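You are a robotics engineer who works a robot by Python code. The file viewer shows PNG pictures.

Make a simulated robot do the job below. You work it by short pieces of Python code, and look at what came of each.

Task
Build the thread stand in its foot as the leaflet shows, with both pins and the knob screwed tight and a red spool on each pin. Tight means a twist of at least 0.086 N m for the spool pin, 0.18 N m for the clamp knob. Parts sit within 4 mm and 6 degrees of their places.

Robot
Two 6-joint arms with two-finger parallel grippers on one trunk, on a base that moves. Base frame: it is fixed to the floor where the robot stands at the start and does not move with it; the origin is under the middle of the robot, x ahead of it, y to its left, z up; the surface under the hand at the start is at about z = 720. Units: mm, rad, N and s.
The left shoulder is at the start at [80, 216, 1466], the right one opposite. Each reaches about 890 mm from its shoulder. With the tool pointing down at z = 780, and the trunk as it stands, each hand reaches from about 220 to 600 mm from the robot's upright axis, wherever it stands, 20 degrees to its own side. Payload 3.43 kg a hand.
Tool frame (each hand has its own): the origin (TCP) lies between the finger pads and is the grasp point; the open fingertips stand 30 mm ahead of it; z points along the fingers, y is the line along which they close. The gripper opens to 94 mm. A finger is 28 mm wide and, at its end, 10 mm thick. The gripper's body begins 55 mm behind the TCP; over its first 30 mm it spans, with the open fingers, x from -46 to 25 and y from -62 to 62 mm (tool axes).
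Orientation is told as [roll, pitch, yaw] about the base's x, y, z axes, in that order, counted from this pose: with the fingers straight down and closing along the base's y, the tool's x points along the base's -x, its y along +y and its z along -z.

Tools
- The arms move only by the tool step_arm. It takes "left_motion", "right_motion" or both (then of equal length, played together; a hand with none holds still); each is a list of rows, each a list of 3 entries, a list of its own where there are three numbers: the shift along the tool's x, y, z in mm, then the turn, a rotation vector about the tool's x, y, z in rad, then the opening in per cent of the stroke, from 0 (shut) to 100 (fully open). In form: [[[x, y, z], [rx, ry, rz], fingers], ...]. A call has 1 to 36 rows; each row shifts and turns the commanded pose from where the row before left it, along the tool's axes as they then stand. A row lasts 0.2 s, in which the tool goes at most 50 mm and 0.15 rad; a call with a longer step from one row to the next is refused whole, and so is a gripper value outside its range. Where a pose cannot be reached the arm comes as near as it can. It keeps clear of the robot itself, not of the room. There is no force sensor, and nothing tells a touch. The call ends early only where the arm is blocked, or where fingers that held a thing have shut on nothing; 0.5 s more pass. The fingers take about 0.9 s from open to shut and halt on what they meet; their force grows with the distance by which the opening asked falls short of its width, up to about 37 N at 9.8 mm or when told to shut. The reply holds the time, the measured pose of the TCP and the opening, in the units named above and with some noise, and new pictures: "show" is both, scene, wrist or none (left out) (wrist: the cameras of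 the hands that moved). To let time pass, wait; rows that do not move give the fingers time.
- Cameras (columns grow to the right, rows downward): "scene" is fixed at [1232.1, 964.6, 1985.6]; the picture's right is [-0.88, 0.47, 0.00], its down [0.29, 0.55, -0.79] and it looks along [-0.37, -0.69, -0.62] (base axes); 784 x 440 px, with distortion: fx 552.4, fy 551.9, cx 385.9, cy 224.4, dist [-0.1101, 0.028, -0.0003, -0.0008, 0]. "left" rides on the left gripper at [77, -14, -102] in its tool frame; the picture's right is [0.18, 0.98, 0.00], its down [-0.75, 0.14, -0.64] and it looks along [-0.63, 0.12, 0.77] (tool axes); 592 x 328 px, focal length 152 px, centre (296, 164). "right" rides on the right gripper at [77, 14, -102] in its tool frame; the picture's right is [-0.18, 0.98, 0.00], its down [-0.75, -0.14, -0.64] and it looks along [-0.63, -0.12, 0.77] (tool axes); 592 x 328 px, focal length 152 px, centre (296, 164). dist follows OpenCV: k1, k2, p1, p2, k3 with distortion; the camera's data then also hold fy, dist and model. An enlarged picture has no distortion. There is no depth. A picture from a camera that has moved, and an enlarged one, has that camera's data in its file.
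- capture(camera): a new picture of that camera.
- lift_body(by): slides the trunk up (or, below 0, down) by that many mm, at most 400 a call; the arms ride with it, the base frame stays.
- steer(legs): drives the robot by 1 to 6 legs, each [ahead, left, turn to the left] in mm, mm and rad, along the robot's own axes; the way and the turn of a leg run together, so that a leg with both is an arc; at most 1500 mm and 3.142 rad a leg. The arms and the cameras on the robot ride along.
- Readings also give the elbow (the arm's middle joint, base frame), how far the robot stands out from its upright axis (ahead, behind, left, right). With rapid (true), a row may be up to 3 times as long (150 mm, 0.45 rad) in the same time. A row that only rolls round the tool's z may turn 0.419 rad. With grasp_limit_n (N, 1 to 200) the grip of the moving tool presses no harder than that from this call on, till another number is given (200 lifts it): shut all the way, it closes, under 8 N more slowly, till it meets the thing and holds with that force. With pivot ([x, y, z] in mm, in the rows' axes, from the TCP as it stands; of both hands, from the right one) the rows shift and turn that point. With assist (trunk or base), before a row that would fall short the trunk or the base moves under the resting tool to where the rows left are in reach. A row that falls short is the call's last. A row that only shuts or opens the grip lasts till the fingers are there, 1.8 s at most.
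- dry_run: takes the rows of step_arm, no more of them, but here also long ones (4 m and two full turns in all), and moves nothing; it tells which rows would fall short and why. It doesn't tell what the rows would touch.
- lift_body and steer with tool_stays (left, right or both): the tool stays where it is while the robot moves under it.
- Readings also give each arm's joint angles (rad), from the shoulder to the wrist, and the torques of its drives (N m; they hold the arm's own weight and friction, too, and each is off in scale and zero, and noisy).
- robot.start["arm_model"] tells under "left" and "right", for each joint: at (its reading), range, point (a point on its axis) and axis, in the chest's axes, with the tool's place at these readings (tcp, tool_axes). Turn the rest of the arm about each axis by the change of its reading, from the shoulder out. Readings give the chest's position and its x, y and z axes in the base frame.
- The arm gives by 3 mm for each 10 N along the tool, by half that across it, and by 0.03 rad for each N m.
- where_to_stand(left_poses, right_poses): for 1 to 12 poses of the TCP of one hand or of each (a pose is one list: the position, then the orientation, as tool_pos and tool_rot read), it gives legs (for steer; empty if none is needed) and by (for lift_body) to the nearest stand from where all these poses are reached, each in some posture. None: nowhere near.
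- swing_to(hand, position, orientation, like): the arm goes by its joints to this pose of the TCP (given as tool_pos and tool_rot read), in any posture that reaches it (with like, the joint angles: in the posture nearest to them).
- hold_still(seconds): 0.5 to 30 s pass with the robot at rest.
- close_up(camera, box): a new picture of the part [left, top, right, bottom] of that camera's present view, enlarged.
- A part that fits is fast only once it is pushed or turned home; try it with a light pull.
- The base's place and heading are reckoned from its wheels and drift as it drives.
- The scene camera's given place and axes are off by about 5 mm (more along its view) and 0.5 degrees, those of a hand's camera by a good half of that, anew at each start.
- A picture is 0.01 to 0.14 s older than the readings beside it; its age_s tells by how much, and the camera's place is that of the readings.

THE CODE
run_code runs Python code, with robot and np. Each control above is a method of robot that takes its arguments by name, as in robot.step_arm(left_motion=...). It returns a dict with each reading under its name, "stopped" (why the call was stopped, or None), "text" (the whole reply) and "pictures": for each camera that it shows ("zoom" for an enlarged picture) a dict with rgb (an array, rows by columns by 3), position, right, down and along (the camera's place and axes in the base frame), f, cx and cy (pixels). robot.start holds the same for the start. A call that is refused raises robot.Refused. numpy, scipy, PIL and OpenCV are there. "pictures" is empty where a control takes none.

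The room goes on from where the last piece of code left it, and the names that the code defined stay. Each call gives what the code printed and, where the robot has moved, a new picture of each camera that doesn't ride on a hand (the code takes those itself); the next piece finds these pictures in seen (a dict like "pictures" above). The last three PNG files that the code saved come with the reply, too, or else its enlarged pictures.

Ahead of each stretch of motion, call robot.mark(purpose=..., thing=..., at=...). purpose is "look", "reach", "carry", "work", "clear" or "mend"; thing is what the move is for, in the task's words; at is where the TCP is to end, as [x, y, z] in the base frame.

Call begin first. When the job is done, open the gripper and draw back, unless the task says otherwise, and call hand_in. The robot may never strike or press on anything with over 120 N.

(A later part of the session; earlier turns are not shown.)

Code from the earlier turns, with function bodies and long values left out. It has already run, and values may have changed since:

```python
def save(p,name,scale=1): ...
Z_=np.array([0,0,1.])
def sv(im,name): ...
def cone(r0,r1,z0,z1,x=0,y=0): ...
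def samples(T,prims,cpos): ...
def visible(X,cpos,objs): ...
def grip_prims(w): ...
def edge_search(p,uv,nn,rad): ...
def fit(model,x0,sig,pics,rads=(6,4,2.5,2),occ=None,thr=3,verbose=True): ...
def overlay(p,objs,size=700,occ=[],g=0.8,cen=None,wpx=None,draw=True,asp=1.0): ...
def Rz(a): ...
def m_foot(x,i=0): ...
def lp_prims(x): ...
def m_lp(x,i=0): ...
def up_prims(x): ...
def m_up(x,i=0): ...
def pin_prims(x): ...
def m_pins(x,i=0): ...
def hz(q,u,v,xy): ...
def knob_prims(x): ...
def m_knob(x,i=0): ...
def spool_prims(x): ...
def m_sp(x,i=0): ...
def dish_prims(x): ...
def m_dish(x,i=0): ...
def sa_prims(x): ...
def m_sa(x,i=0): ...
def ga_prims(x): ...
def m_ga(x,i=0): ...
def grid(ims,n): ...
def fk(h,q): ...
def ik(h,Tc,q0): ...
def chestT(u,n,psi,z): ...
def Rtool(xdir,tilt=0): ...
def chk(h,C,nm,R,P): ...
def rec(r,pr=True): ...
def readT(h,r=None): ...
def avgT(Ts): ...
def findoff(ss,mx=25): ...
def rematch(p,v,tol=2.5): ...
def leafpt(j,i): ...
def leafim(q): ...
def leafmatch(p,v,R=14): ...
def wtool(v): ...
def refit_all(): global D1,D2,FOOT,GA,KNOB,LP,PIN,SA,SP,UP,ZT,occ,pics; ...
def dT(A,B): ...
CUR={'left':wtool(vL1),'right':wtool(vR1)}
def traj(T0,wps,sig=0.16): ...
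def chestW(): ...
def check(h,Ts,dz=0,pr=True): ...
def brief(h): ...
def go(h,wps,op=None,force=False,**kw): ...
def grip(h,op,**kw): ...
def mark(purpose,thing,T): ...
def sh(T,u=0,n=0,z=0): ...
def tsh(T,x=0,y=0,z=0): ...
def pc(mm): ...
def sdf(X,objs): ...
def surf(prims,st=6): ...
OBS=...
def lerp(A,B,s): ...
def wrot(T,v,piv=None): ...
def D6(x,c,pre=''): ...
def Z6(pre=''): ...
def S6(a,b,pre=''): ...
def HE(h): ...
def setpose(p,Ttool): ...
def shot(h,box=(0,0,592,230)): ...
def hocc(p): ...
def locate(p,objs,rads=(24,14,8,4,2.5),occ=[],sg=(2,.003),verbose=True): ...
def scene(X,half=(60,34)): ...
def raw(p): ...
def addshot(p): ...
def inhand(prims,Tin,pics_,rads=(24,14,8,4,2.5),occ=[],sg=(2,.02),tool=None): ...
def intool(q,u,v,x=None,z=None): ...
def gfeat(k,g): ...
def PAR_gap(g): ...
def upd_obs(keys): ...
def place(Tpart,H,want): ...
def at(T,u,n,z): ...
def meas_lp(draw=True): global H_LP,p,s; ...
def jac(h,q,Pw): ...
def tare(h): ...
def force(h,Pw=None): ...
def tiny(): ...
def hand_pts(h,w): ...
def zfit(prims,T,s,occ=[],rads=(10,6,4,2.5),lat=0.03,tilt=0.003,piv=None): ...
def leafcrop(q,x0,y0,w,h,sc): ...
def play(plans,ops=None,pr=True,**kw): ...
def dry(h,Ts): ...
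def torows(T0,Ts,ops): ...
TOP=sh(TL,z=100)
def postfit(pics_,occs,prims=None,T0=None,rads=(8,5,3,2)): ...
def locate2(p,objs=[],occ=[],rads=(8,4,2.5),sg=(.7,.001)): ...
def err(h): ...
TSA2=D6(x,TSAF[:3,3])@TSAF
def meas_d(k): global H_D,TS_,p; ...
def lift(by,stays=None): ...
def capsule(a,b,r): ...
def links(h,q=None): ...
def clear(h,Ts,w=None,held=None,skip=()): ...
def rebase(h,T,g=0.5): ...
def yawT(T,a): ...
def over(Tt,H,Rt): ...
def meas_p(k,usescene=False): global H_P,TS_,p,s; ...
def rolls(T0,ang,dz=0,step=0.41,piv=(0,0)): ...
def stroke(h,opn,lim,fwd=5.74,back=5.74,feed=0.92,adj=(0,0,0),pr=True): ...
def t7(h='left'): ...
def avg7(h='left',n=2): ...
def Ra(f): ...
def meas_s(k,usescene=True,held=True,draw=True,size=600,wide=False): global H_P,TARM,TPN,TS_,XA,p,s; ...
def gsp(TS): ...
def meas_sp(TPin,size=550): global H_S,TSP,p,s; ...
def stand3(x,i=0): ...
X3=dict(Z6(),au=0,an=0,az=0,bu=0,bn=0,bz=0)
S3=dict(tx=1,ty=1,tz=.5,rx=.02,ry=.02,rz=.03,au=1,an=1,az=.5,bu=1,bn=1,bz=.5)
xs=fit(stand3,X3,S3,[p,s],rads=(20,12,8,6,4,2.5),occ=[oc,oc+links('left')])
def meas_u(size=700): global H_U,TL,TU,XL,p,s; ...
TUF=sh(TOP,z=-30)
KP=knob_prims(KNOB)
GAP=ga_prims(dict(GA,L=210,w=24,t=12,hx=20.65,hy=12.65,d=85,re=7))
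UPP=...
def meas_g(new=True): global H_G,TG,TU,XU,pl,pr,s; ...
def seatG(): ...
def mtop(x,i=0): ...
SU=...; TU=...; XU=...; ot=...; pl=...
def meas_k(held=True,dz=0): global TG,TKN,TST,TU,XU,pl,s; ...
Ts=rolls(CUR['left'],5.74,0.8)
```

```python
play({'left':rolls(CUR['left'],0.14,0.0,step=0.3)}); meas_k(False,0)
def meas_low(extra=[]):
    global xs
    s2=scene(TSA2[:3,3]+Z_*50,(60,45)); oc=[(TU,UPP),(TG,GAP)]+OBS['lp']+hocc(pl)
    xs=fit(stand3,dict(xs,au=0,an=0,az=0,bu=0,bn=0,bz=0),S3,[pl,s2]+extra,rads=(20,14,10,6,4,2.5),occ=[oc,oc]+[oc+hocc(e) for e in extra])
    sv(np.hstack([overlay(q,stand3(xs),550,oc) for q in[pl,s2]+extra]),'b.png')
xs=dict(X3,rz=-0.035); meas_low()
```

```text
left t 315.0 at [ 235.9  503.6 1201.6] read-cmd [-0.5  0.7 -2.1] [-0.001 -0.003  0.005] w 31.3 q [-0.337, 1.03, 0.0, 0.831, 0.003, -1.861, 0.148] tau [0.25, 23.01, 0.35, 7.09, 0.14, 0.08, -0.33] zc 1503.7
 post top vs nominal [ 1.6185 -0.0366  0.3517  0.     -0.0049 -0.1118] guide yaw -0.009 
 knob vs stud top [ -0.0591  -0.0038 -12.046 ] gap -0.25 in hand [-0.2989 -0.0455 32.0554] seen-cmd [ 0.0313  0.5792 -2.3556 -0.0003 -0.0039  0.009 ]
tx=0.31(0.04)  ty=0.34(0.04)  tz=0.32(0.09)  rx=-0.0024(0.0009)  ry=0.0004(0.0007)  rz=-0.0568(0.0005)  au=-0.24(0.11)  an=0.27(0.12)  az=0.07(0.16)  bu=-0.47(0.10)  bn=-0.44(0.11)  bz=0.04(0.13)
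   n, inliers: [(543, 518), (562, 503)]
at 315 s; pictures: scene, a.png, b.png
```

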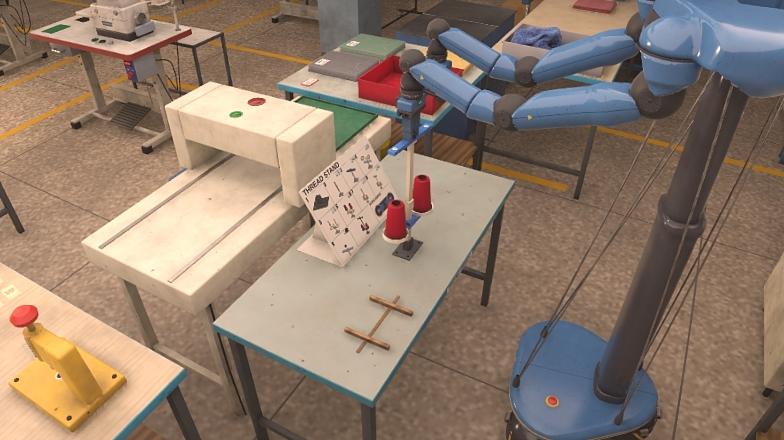

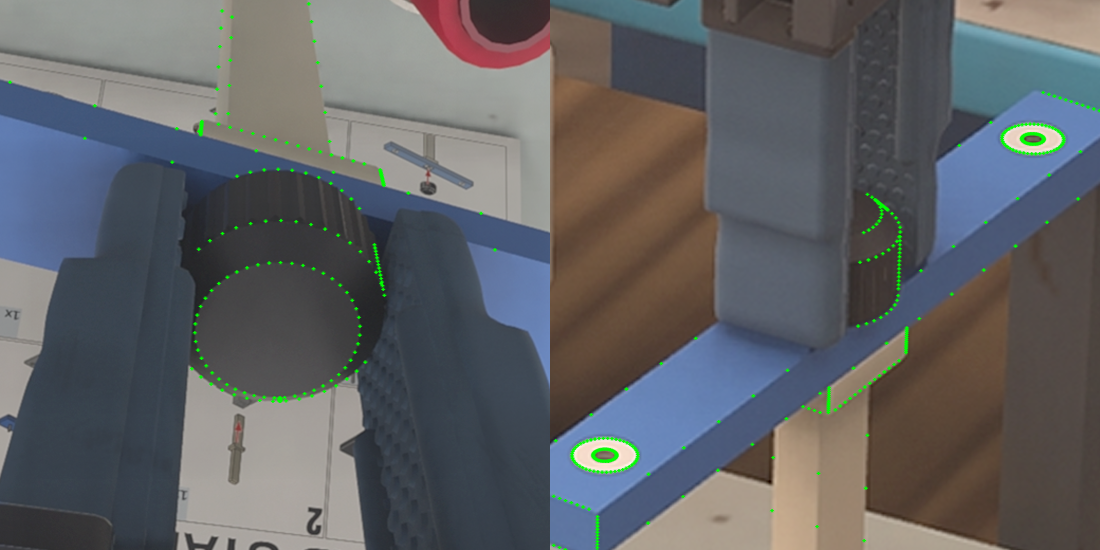

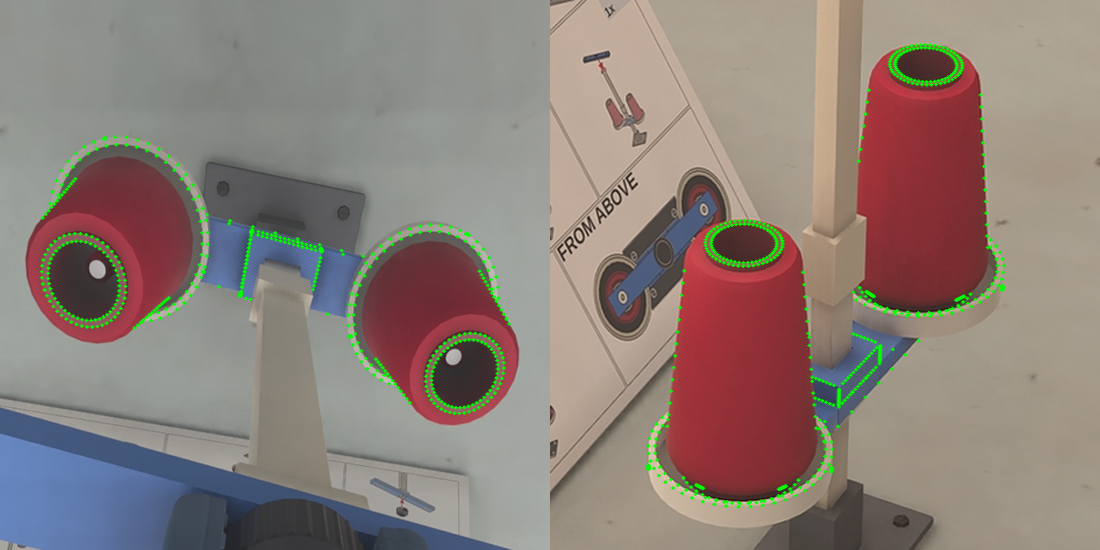

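```python
U0=CUR['left']; A=sh(U0,z=-2.0,u=-0.5); B=sh(yawT(A,0.155),u=-0.9)
mark('work','thread stand',B); go('left',[(A,10),(lerp(A,B,.5),2),(B,2)])
XU.update(rz=0.035,rx=0,ry=0,tx=0,ty=0); meas_k(False,0); xs['rz']=-0.005; meas_low()
```

```text
left t 316.6 at [ 234.5  503.6 1199.6] read-cmd [0.1 0.8 0.6] [-0.003  0.    -0.004] w 31.0 q [-0.34, 1.026, 0.0, 0.838, 0.0, -1.861, 0.295] tau [-0.22, 20.74, 0.36, 6.52, 0.04, -0.04, 0.11] zc 1503.7
 post top vs nominal [ 0.3522 -0.6429  0.3148 -0.0015 -0.0009  0.0383] guide yaw -0.012 
 knob vs stud top [ -0.0101   0.0183 -11.8316] gap -0.03 in hand [-0.1266 -0.1129 31.883 ] seen-cmd [ 0.0915  0.065  -0.3503 -0.0024 -0.0002 -0.0032]
tx=0.09(0.04)  ty=0.24(0.04)  tz=0.27(0.09)  rx=-0.0016(0.0009)  ry=-0.0016(0.0008)  rz=-0.0143(0.0005)  au=-0.23(0.11)  an=0.25(0.13)  az=0.07(0.16)  bu=-0.45(0.11)  bn=-0.47(0.11)  bz=0.02(0.13)
   n, inliers: [(540, 510), (553, 503)]
at 317 s; pictures: scene, a.png, b.png
```

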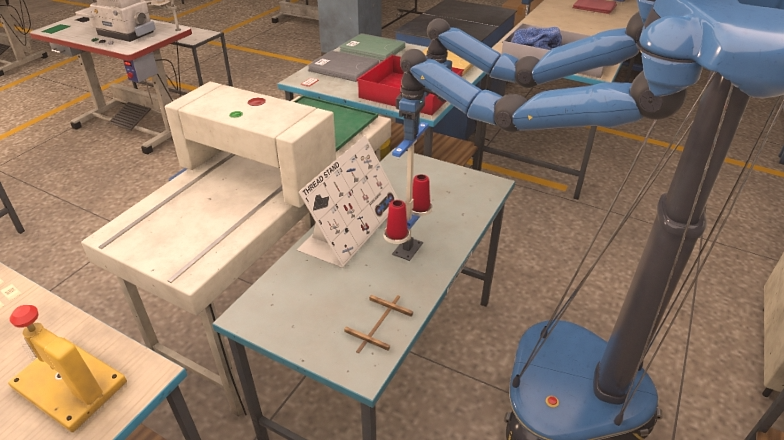

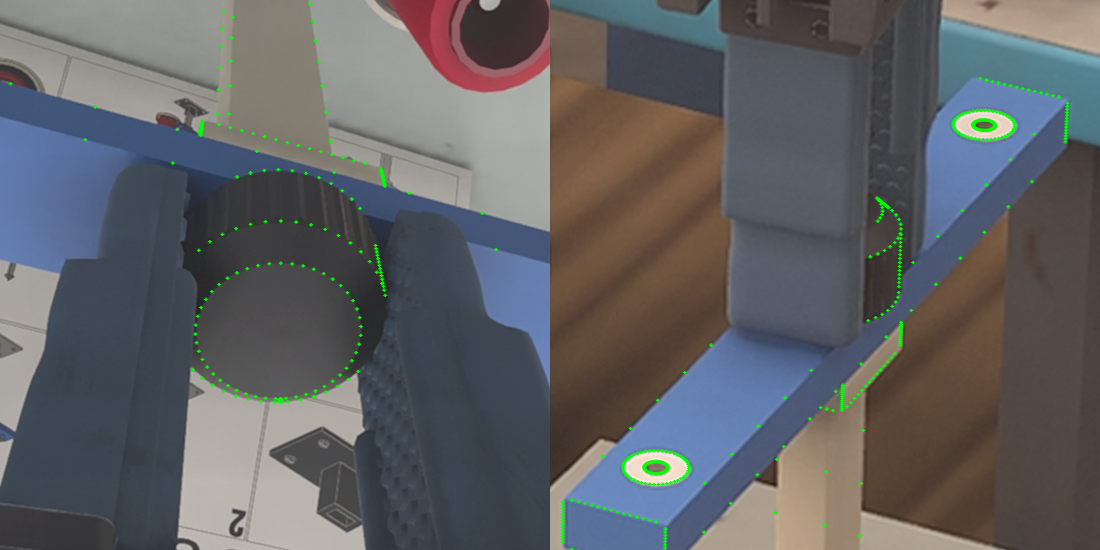

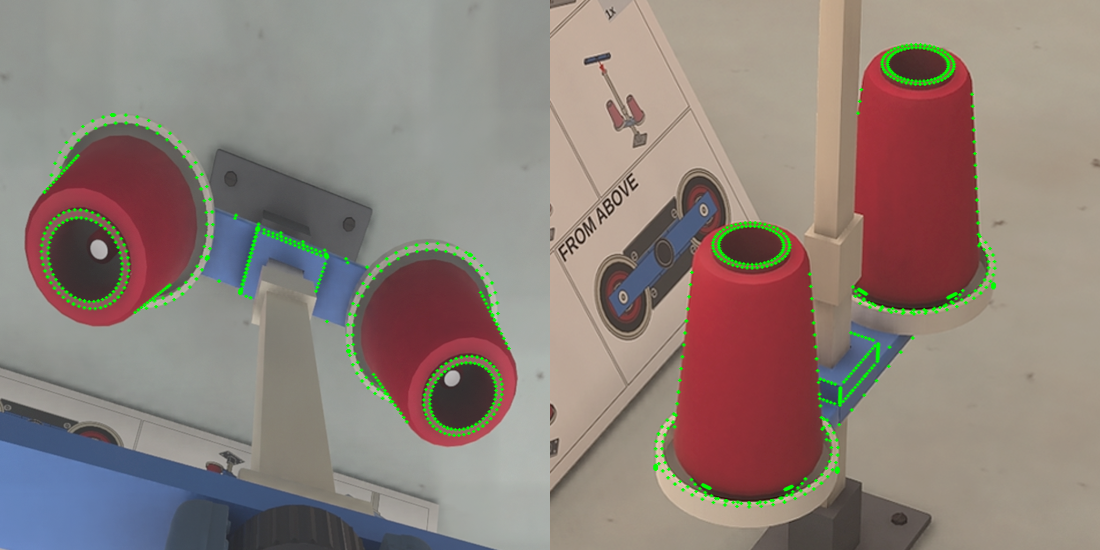

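```python
U0=sh(yawT(CUR['left'],-0.026),n=0.3); OBS['up']=[(TUF,UPP)]; OBS['ga']=[(tsh(TUF,z=260.8),GAP)]; OBS['knob']=[(tsh(TUF,z=272.8),KP)]
END=at(U0,480,500,1230)
Ts=traj(U0,[(sh(U0,z=38),80),(at(U0,350,512,1238),180),(END,200)])
ok=check('left',Ts); clear('left',Ts,70)
if ok and dry('left',[U0]+Ts):
    mark('work','thread stand',U0); play({'left':[lerp(CUR['left'],U0,.5),U0]})
    mark('clear','clamp knob',END); play({'left':[U0]+Ts},{'left':[pc(70)]*6+[100]},grasp_limit_n=200)
    pl=locate2(shot('left')); s=scene(TOP[:3,3]+Z_*50,(60,90))
    def mall(x,i=0):
        m=mtop(x); return m+[(tsh(m[0][0],z=272.4+x['ktz']),KP)]
    x=fit(mall,dict(XU,rz=0.01,ktz=0),dict(SU,ktz=1),[pl,s],rads=(14,10,6,4,2.5),occ=[ot+hocc(pl),ot+hocc(pl)+links('left')]); m=mall(x); TU,TG=m[0][0],m[1][0]
    print('top vs nominal',dT(tsh(TUF,z=272),tsh(TU,z=272)))
    meas_low(); save(s,'a.png'); save(pl,'c.png',.35)
```

```text
left 12 rows: err 0.0 margin 0.05 maxstep 0.06 minelbow 0.83 elbowz 1351 min|q6| 1.86 end [ 0.04  1.07  0.    0.84 -0.   -1.91 -0.11]
left hand {'up': (24, 0), 'ga': (3, 0), 'knob': (18, 0)}
  arm {}
every row is in reach
left t 317.2 at [ 234.5  503.9 1199.6] read-cmd [-0.3  0.7  0.6] [-0.005  0.     0.005] w 31.0 q [-0.342, 1.026, 0.0, 0.838, -0.002, -1.859, 0.278] tau [-0.11, 20.28, 0.37, 6.3, 0.08, 0.02, 0.02] zc 1503.6
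left t 320.7 at [ 480.  500. 1230.] read-cmd [ 0.5  0.8 -3.7] [ 0.004 -0.004  0.005] w 93.9 q [0.044, 1.068, 0.0, 0.84, 0.003, -1.911, -0.105] tau [-0.11, 22.87, 0.54, 7.89, -0.04, -0.18, 0.09] zc 1503.8
left spots,leaf (16, 16) rms 0.48 seen-read [ 0.9459 -0.37    0.6281 -0.0004  0.0003  0.0003] seen-cmd [ 0.7037  1.0226 -3.2801  0.0026 -0.0034  0.006 ]
tx=0.35(0.05)  ty=0.04(0.06)  tz=0.10(0.09)  rx=0.0012(0.0004)  ry=0.0003(0.0003)  rz=0.0136(0.0015)  ga=-0.0051(0.0017)  gx=0.3300(0.1092)  gy=0.2109(0.0579)  ktz=0.03(0.07)
   n, inliers: [(478, 388), (567, 529)]
top vs nominal [0.2076 0.4447 0.0976 0.0012 0.0005 0.0136]
tx=0.04(0.06)  ty=0.05(0.08)  tz=0.18(0.12)  rx=0.0014(0.0009)  ry=-0.0003(0.0007)  rz=-0.0129(0.0005)  au=0.27(0.20)  an=-0.09(0.12)  az=0.32(0.21)  bu=0.10(0.15)  bn=-0.63(0.12)  bz=0.27(0.18)
   n, inliers: [(457, 400), (552, 499)]
at 321 s; pictures: scene, b.png, a.png, c.png
```

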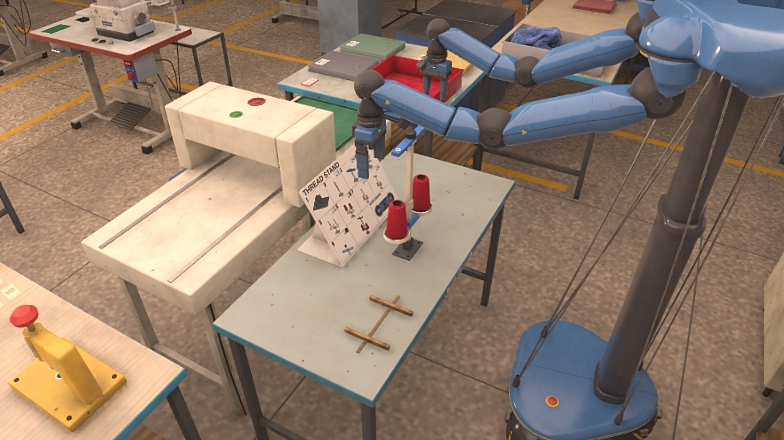

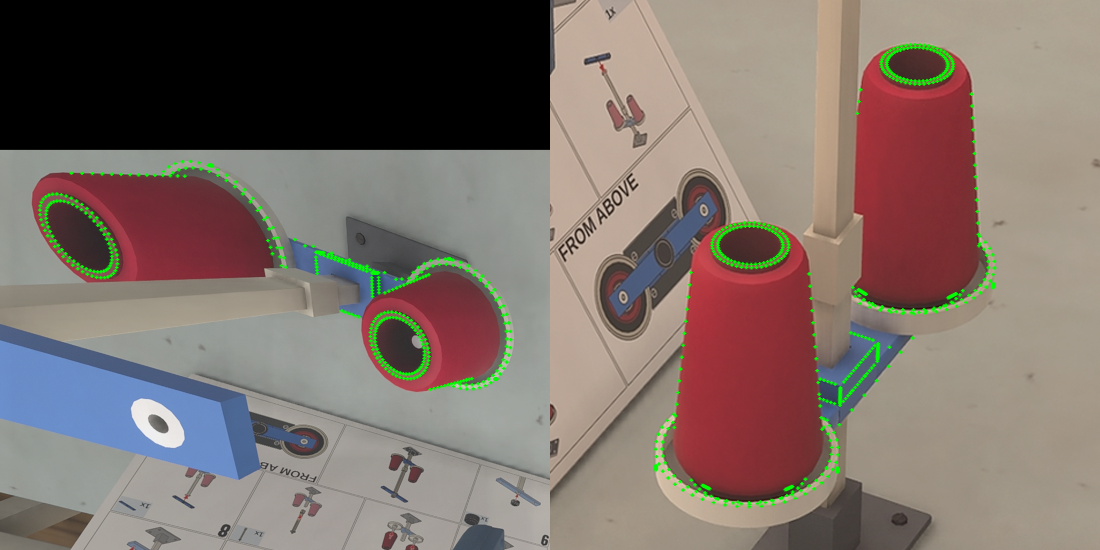

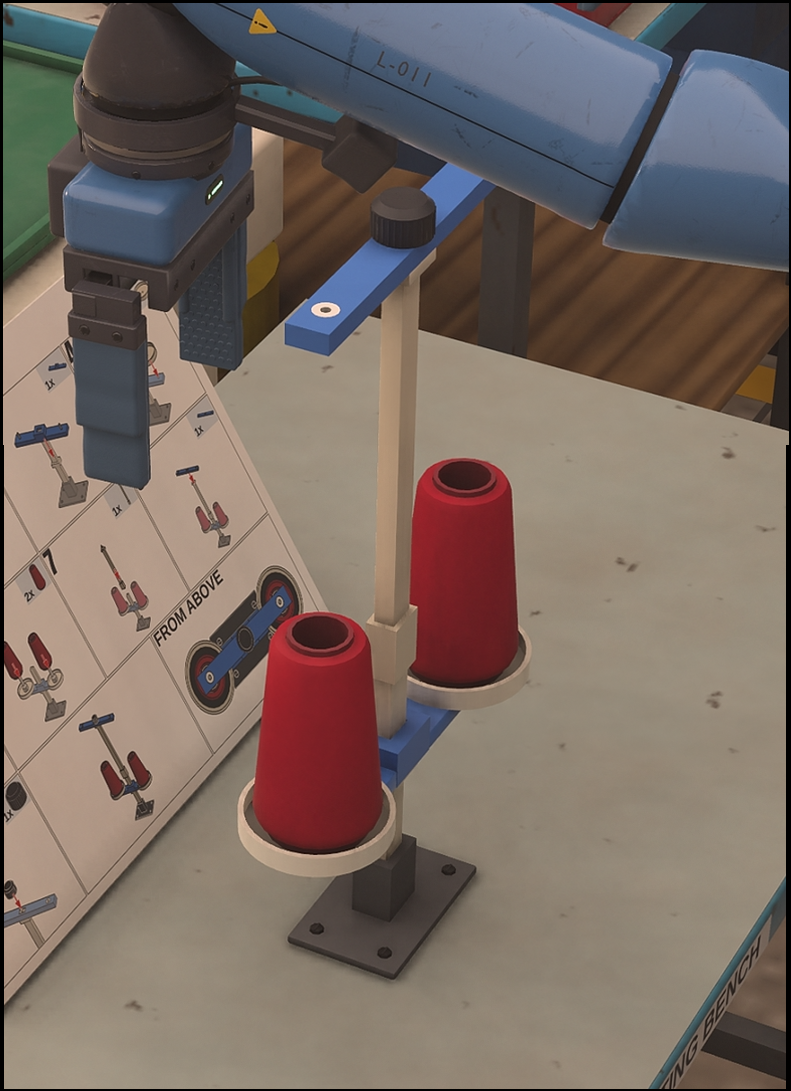

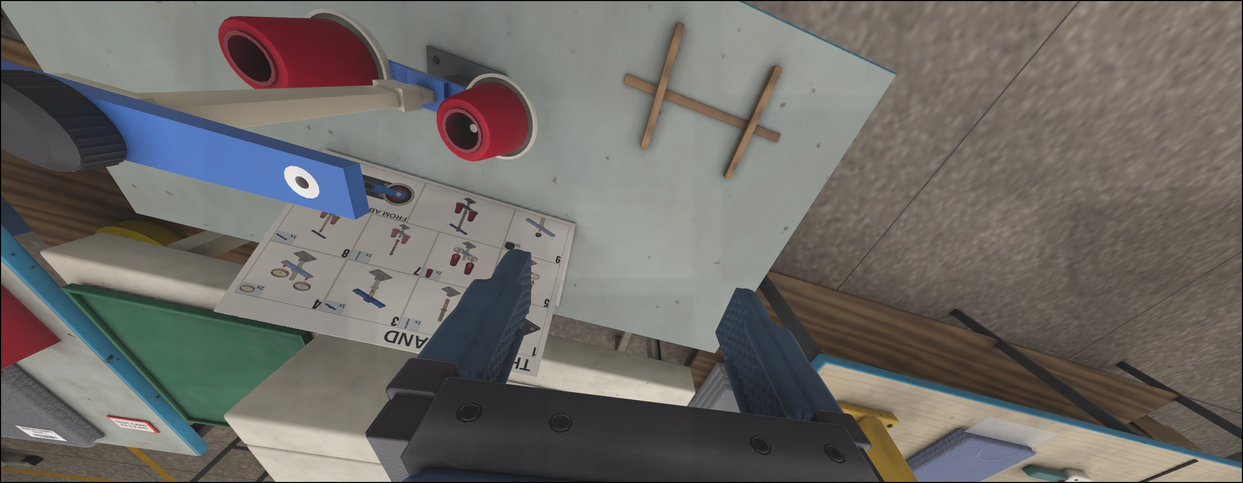

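```python
mark('clear','thread stand',sh(CUR['left'],u=-25,n=-158))
r=rec(robot.steer(legs=[[-160,0,0]]),False); print(r['stopped'],r['left_gripper_width'],r['right_gripper_width'])
s=scene(TOP[:3,3]+Z_*50,(60,90))
x2=fit(mall,x,dict(tx=.5,ty=.5,tz=.2,rx=.005,ry=.005,rz=.02,ktz=1),[s],occ=[ot])
x3=fit(stand3,xs,dict(tx=.5,ty=.5,tz=.2,rx=.005,ry=.005,rz=.02),[s],occ=[[(TU,UPP),(TG,GAP)]+OBS['lp']])
print(dT(tsh(TUF,z=272),tsh(mall(x2)[0][0],z=272)))
save(s,'a.png',.8)
```

```text
None 93.9 50.5
tx=0.25(0.15)  ty=0.13(0.22)  tz=0.1016(0.1640)  rx=0.0019(0.0005)  ry=0.0003(0.0004)  rz=0.0159(0.0008)  ktz=-0.00(0.08)
   n, inliers: [(572, 535)]
tx=0.05(0.13)  ty=-0.03(0.20)  tz=0.1339(0.1709)  rx=-0.0005(0.0008)  ry=-0.0010(0.0006)  rz=-0.0132(0.0006)
   n, inliers: [(502, 460)]
[0.0865 0.4519 0.1011 0.0018 0.0008 0.0159]
at 323 s; pictures: scene, a.png
```

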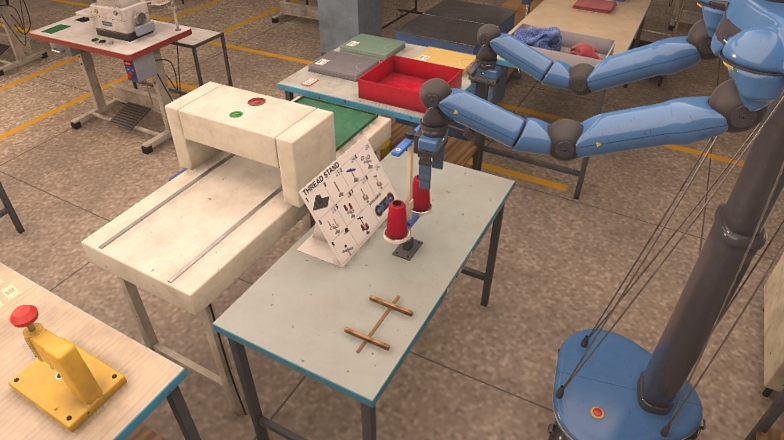

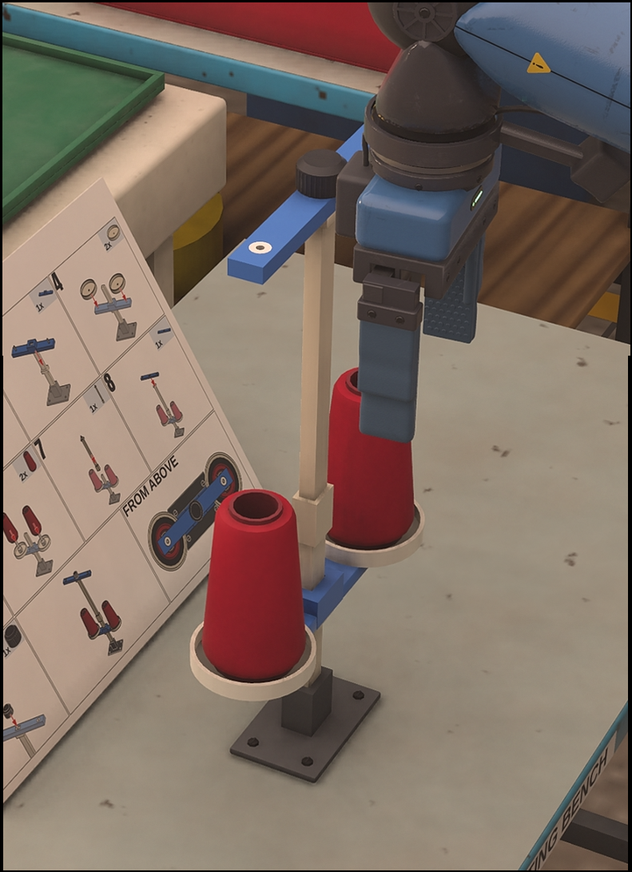

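Request:
hand_in()

```text
Handed in.
```

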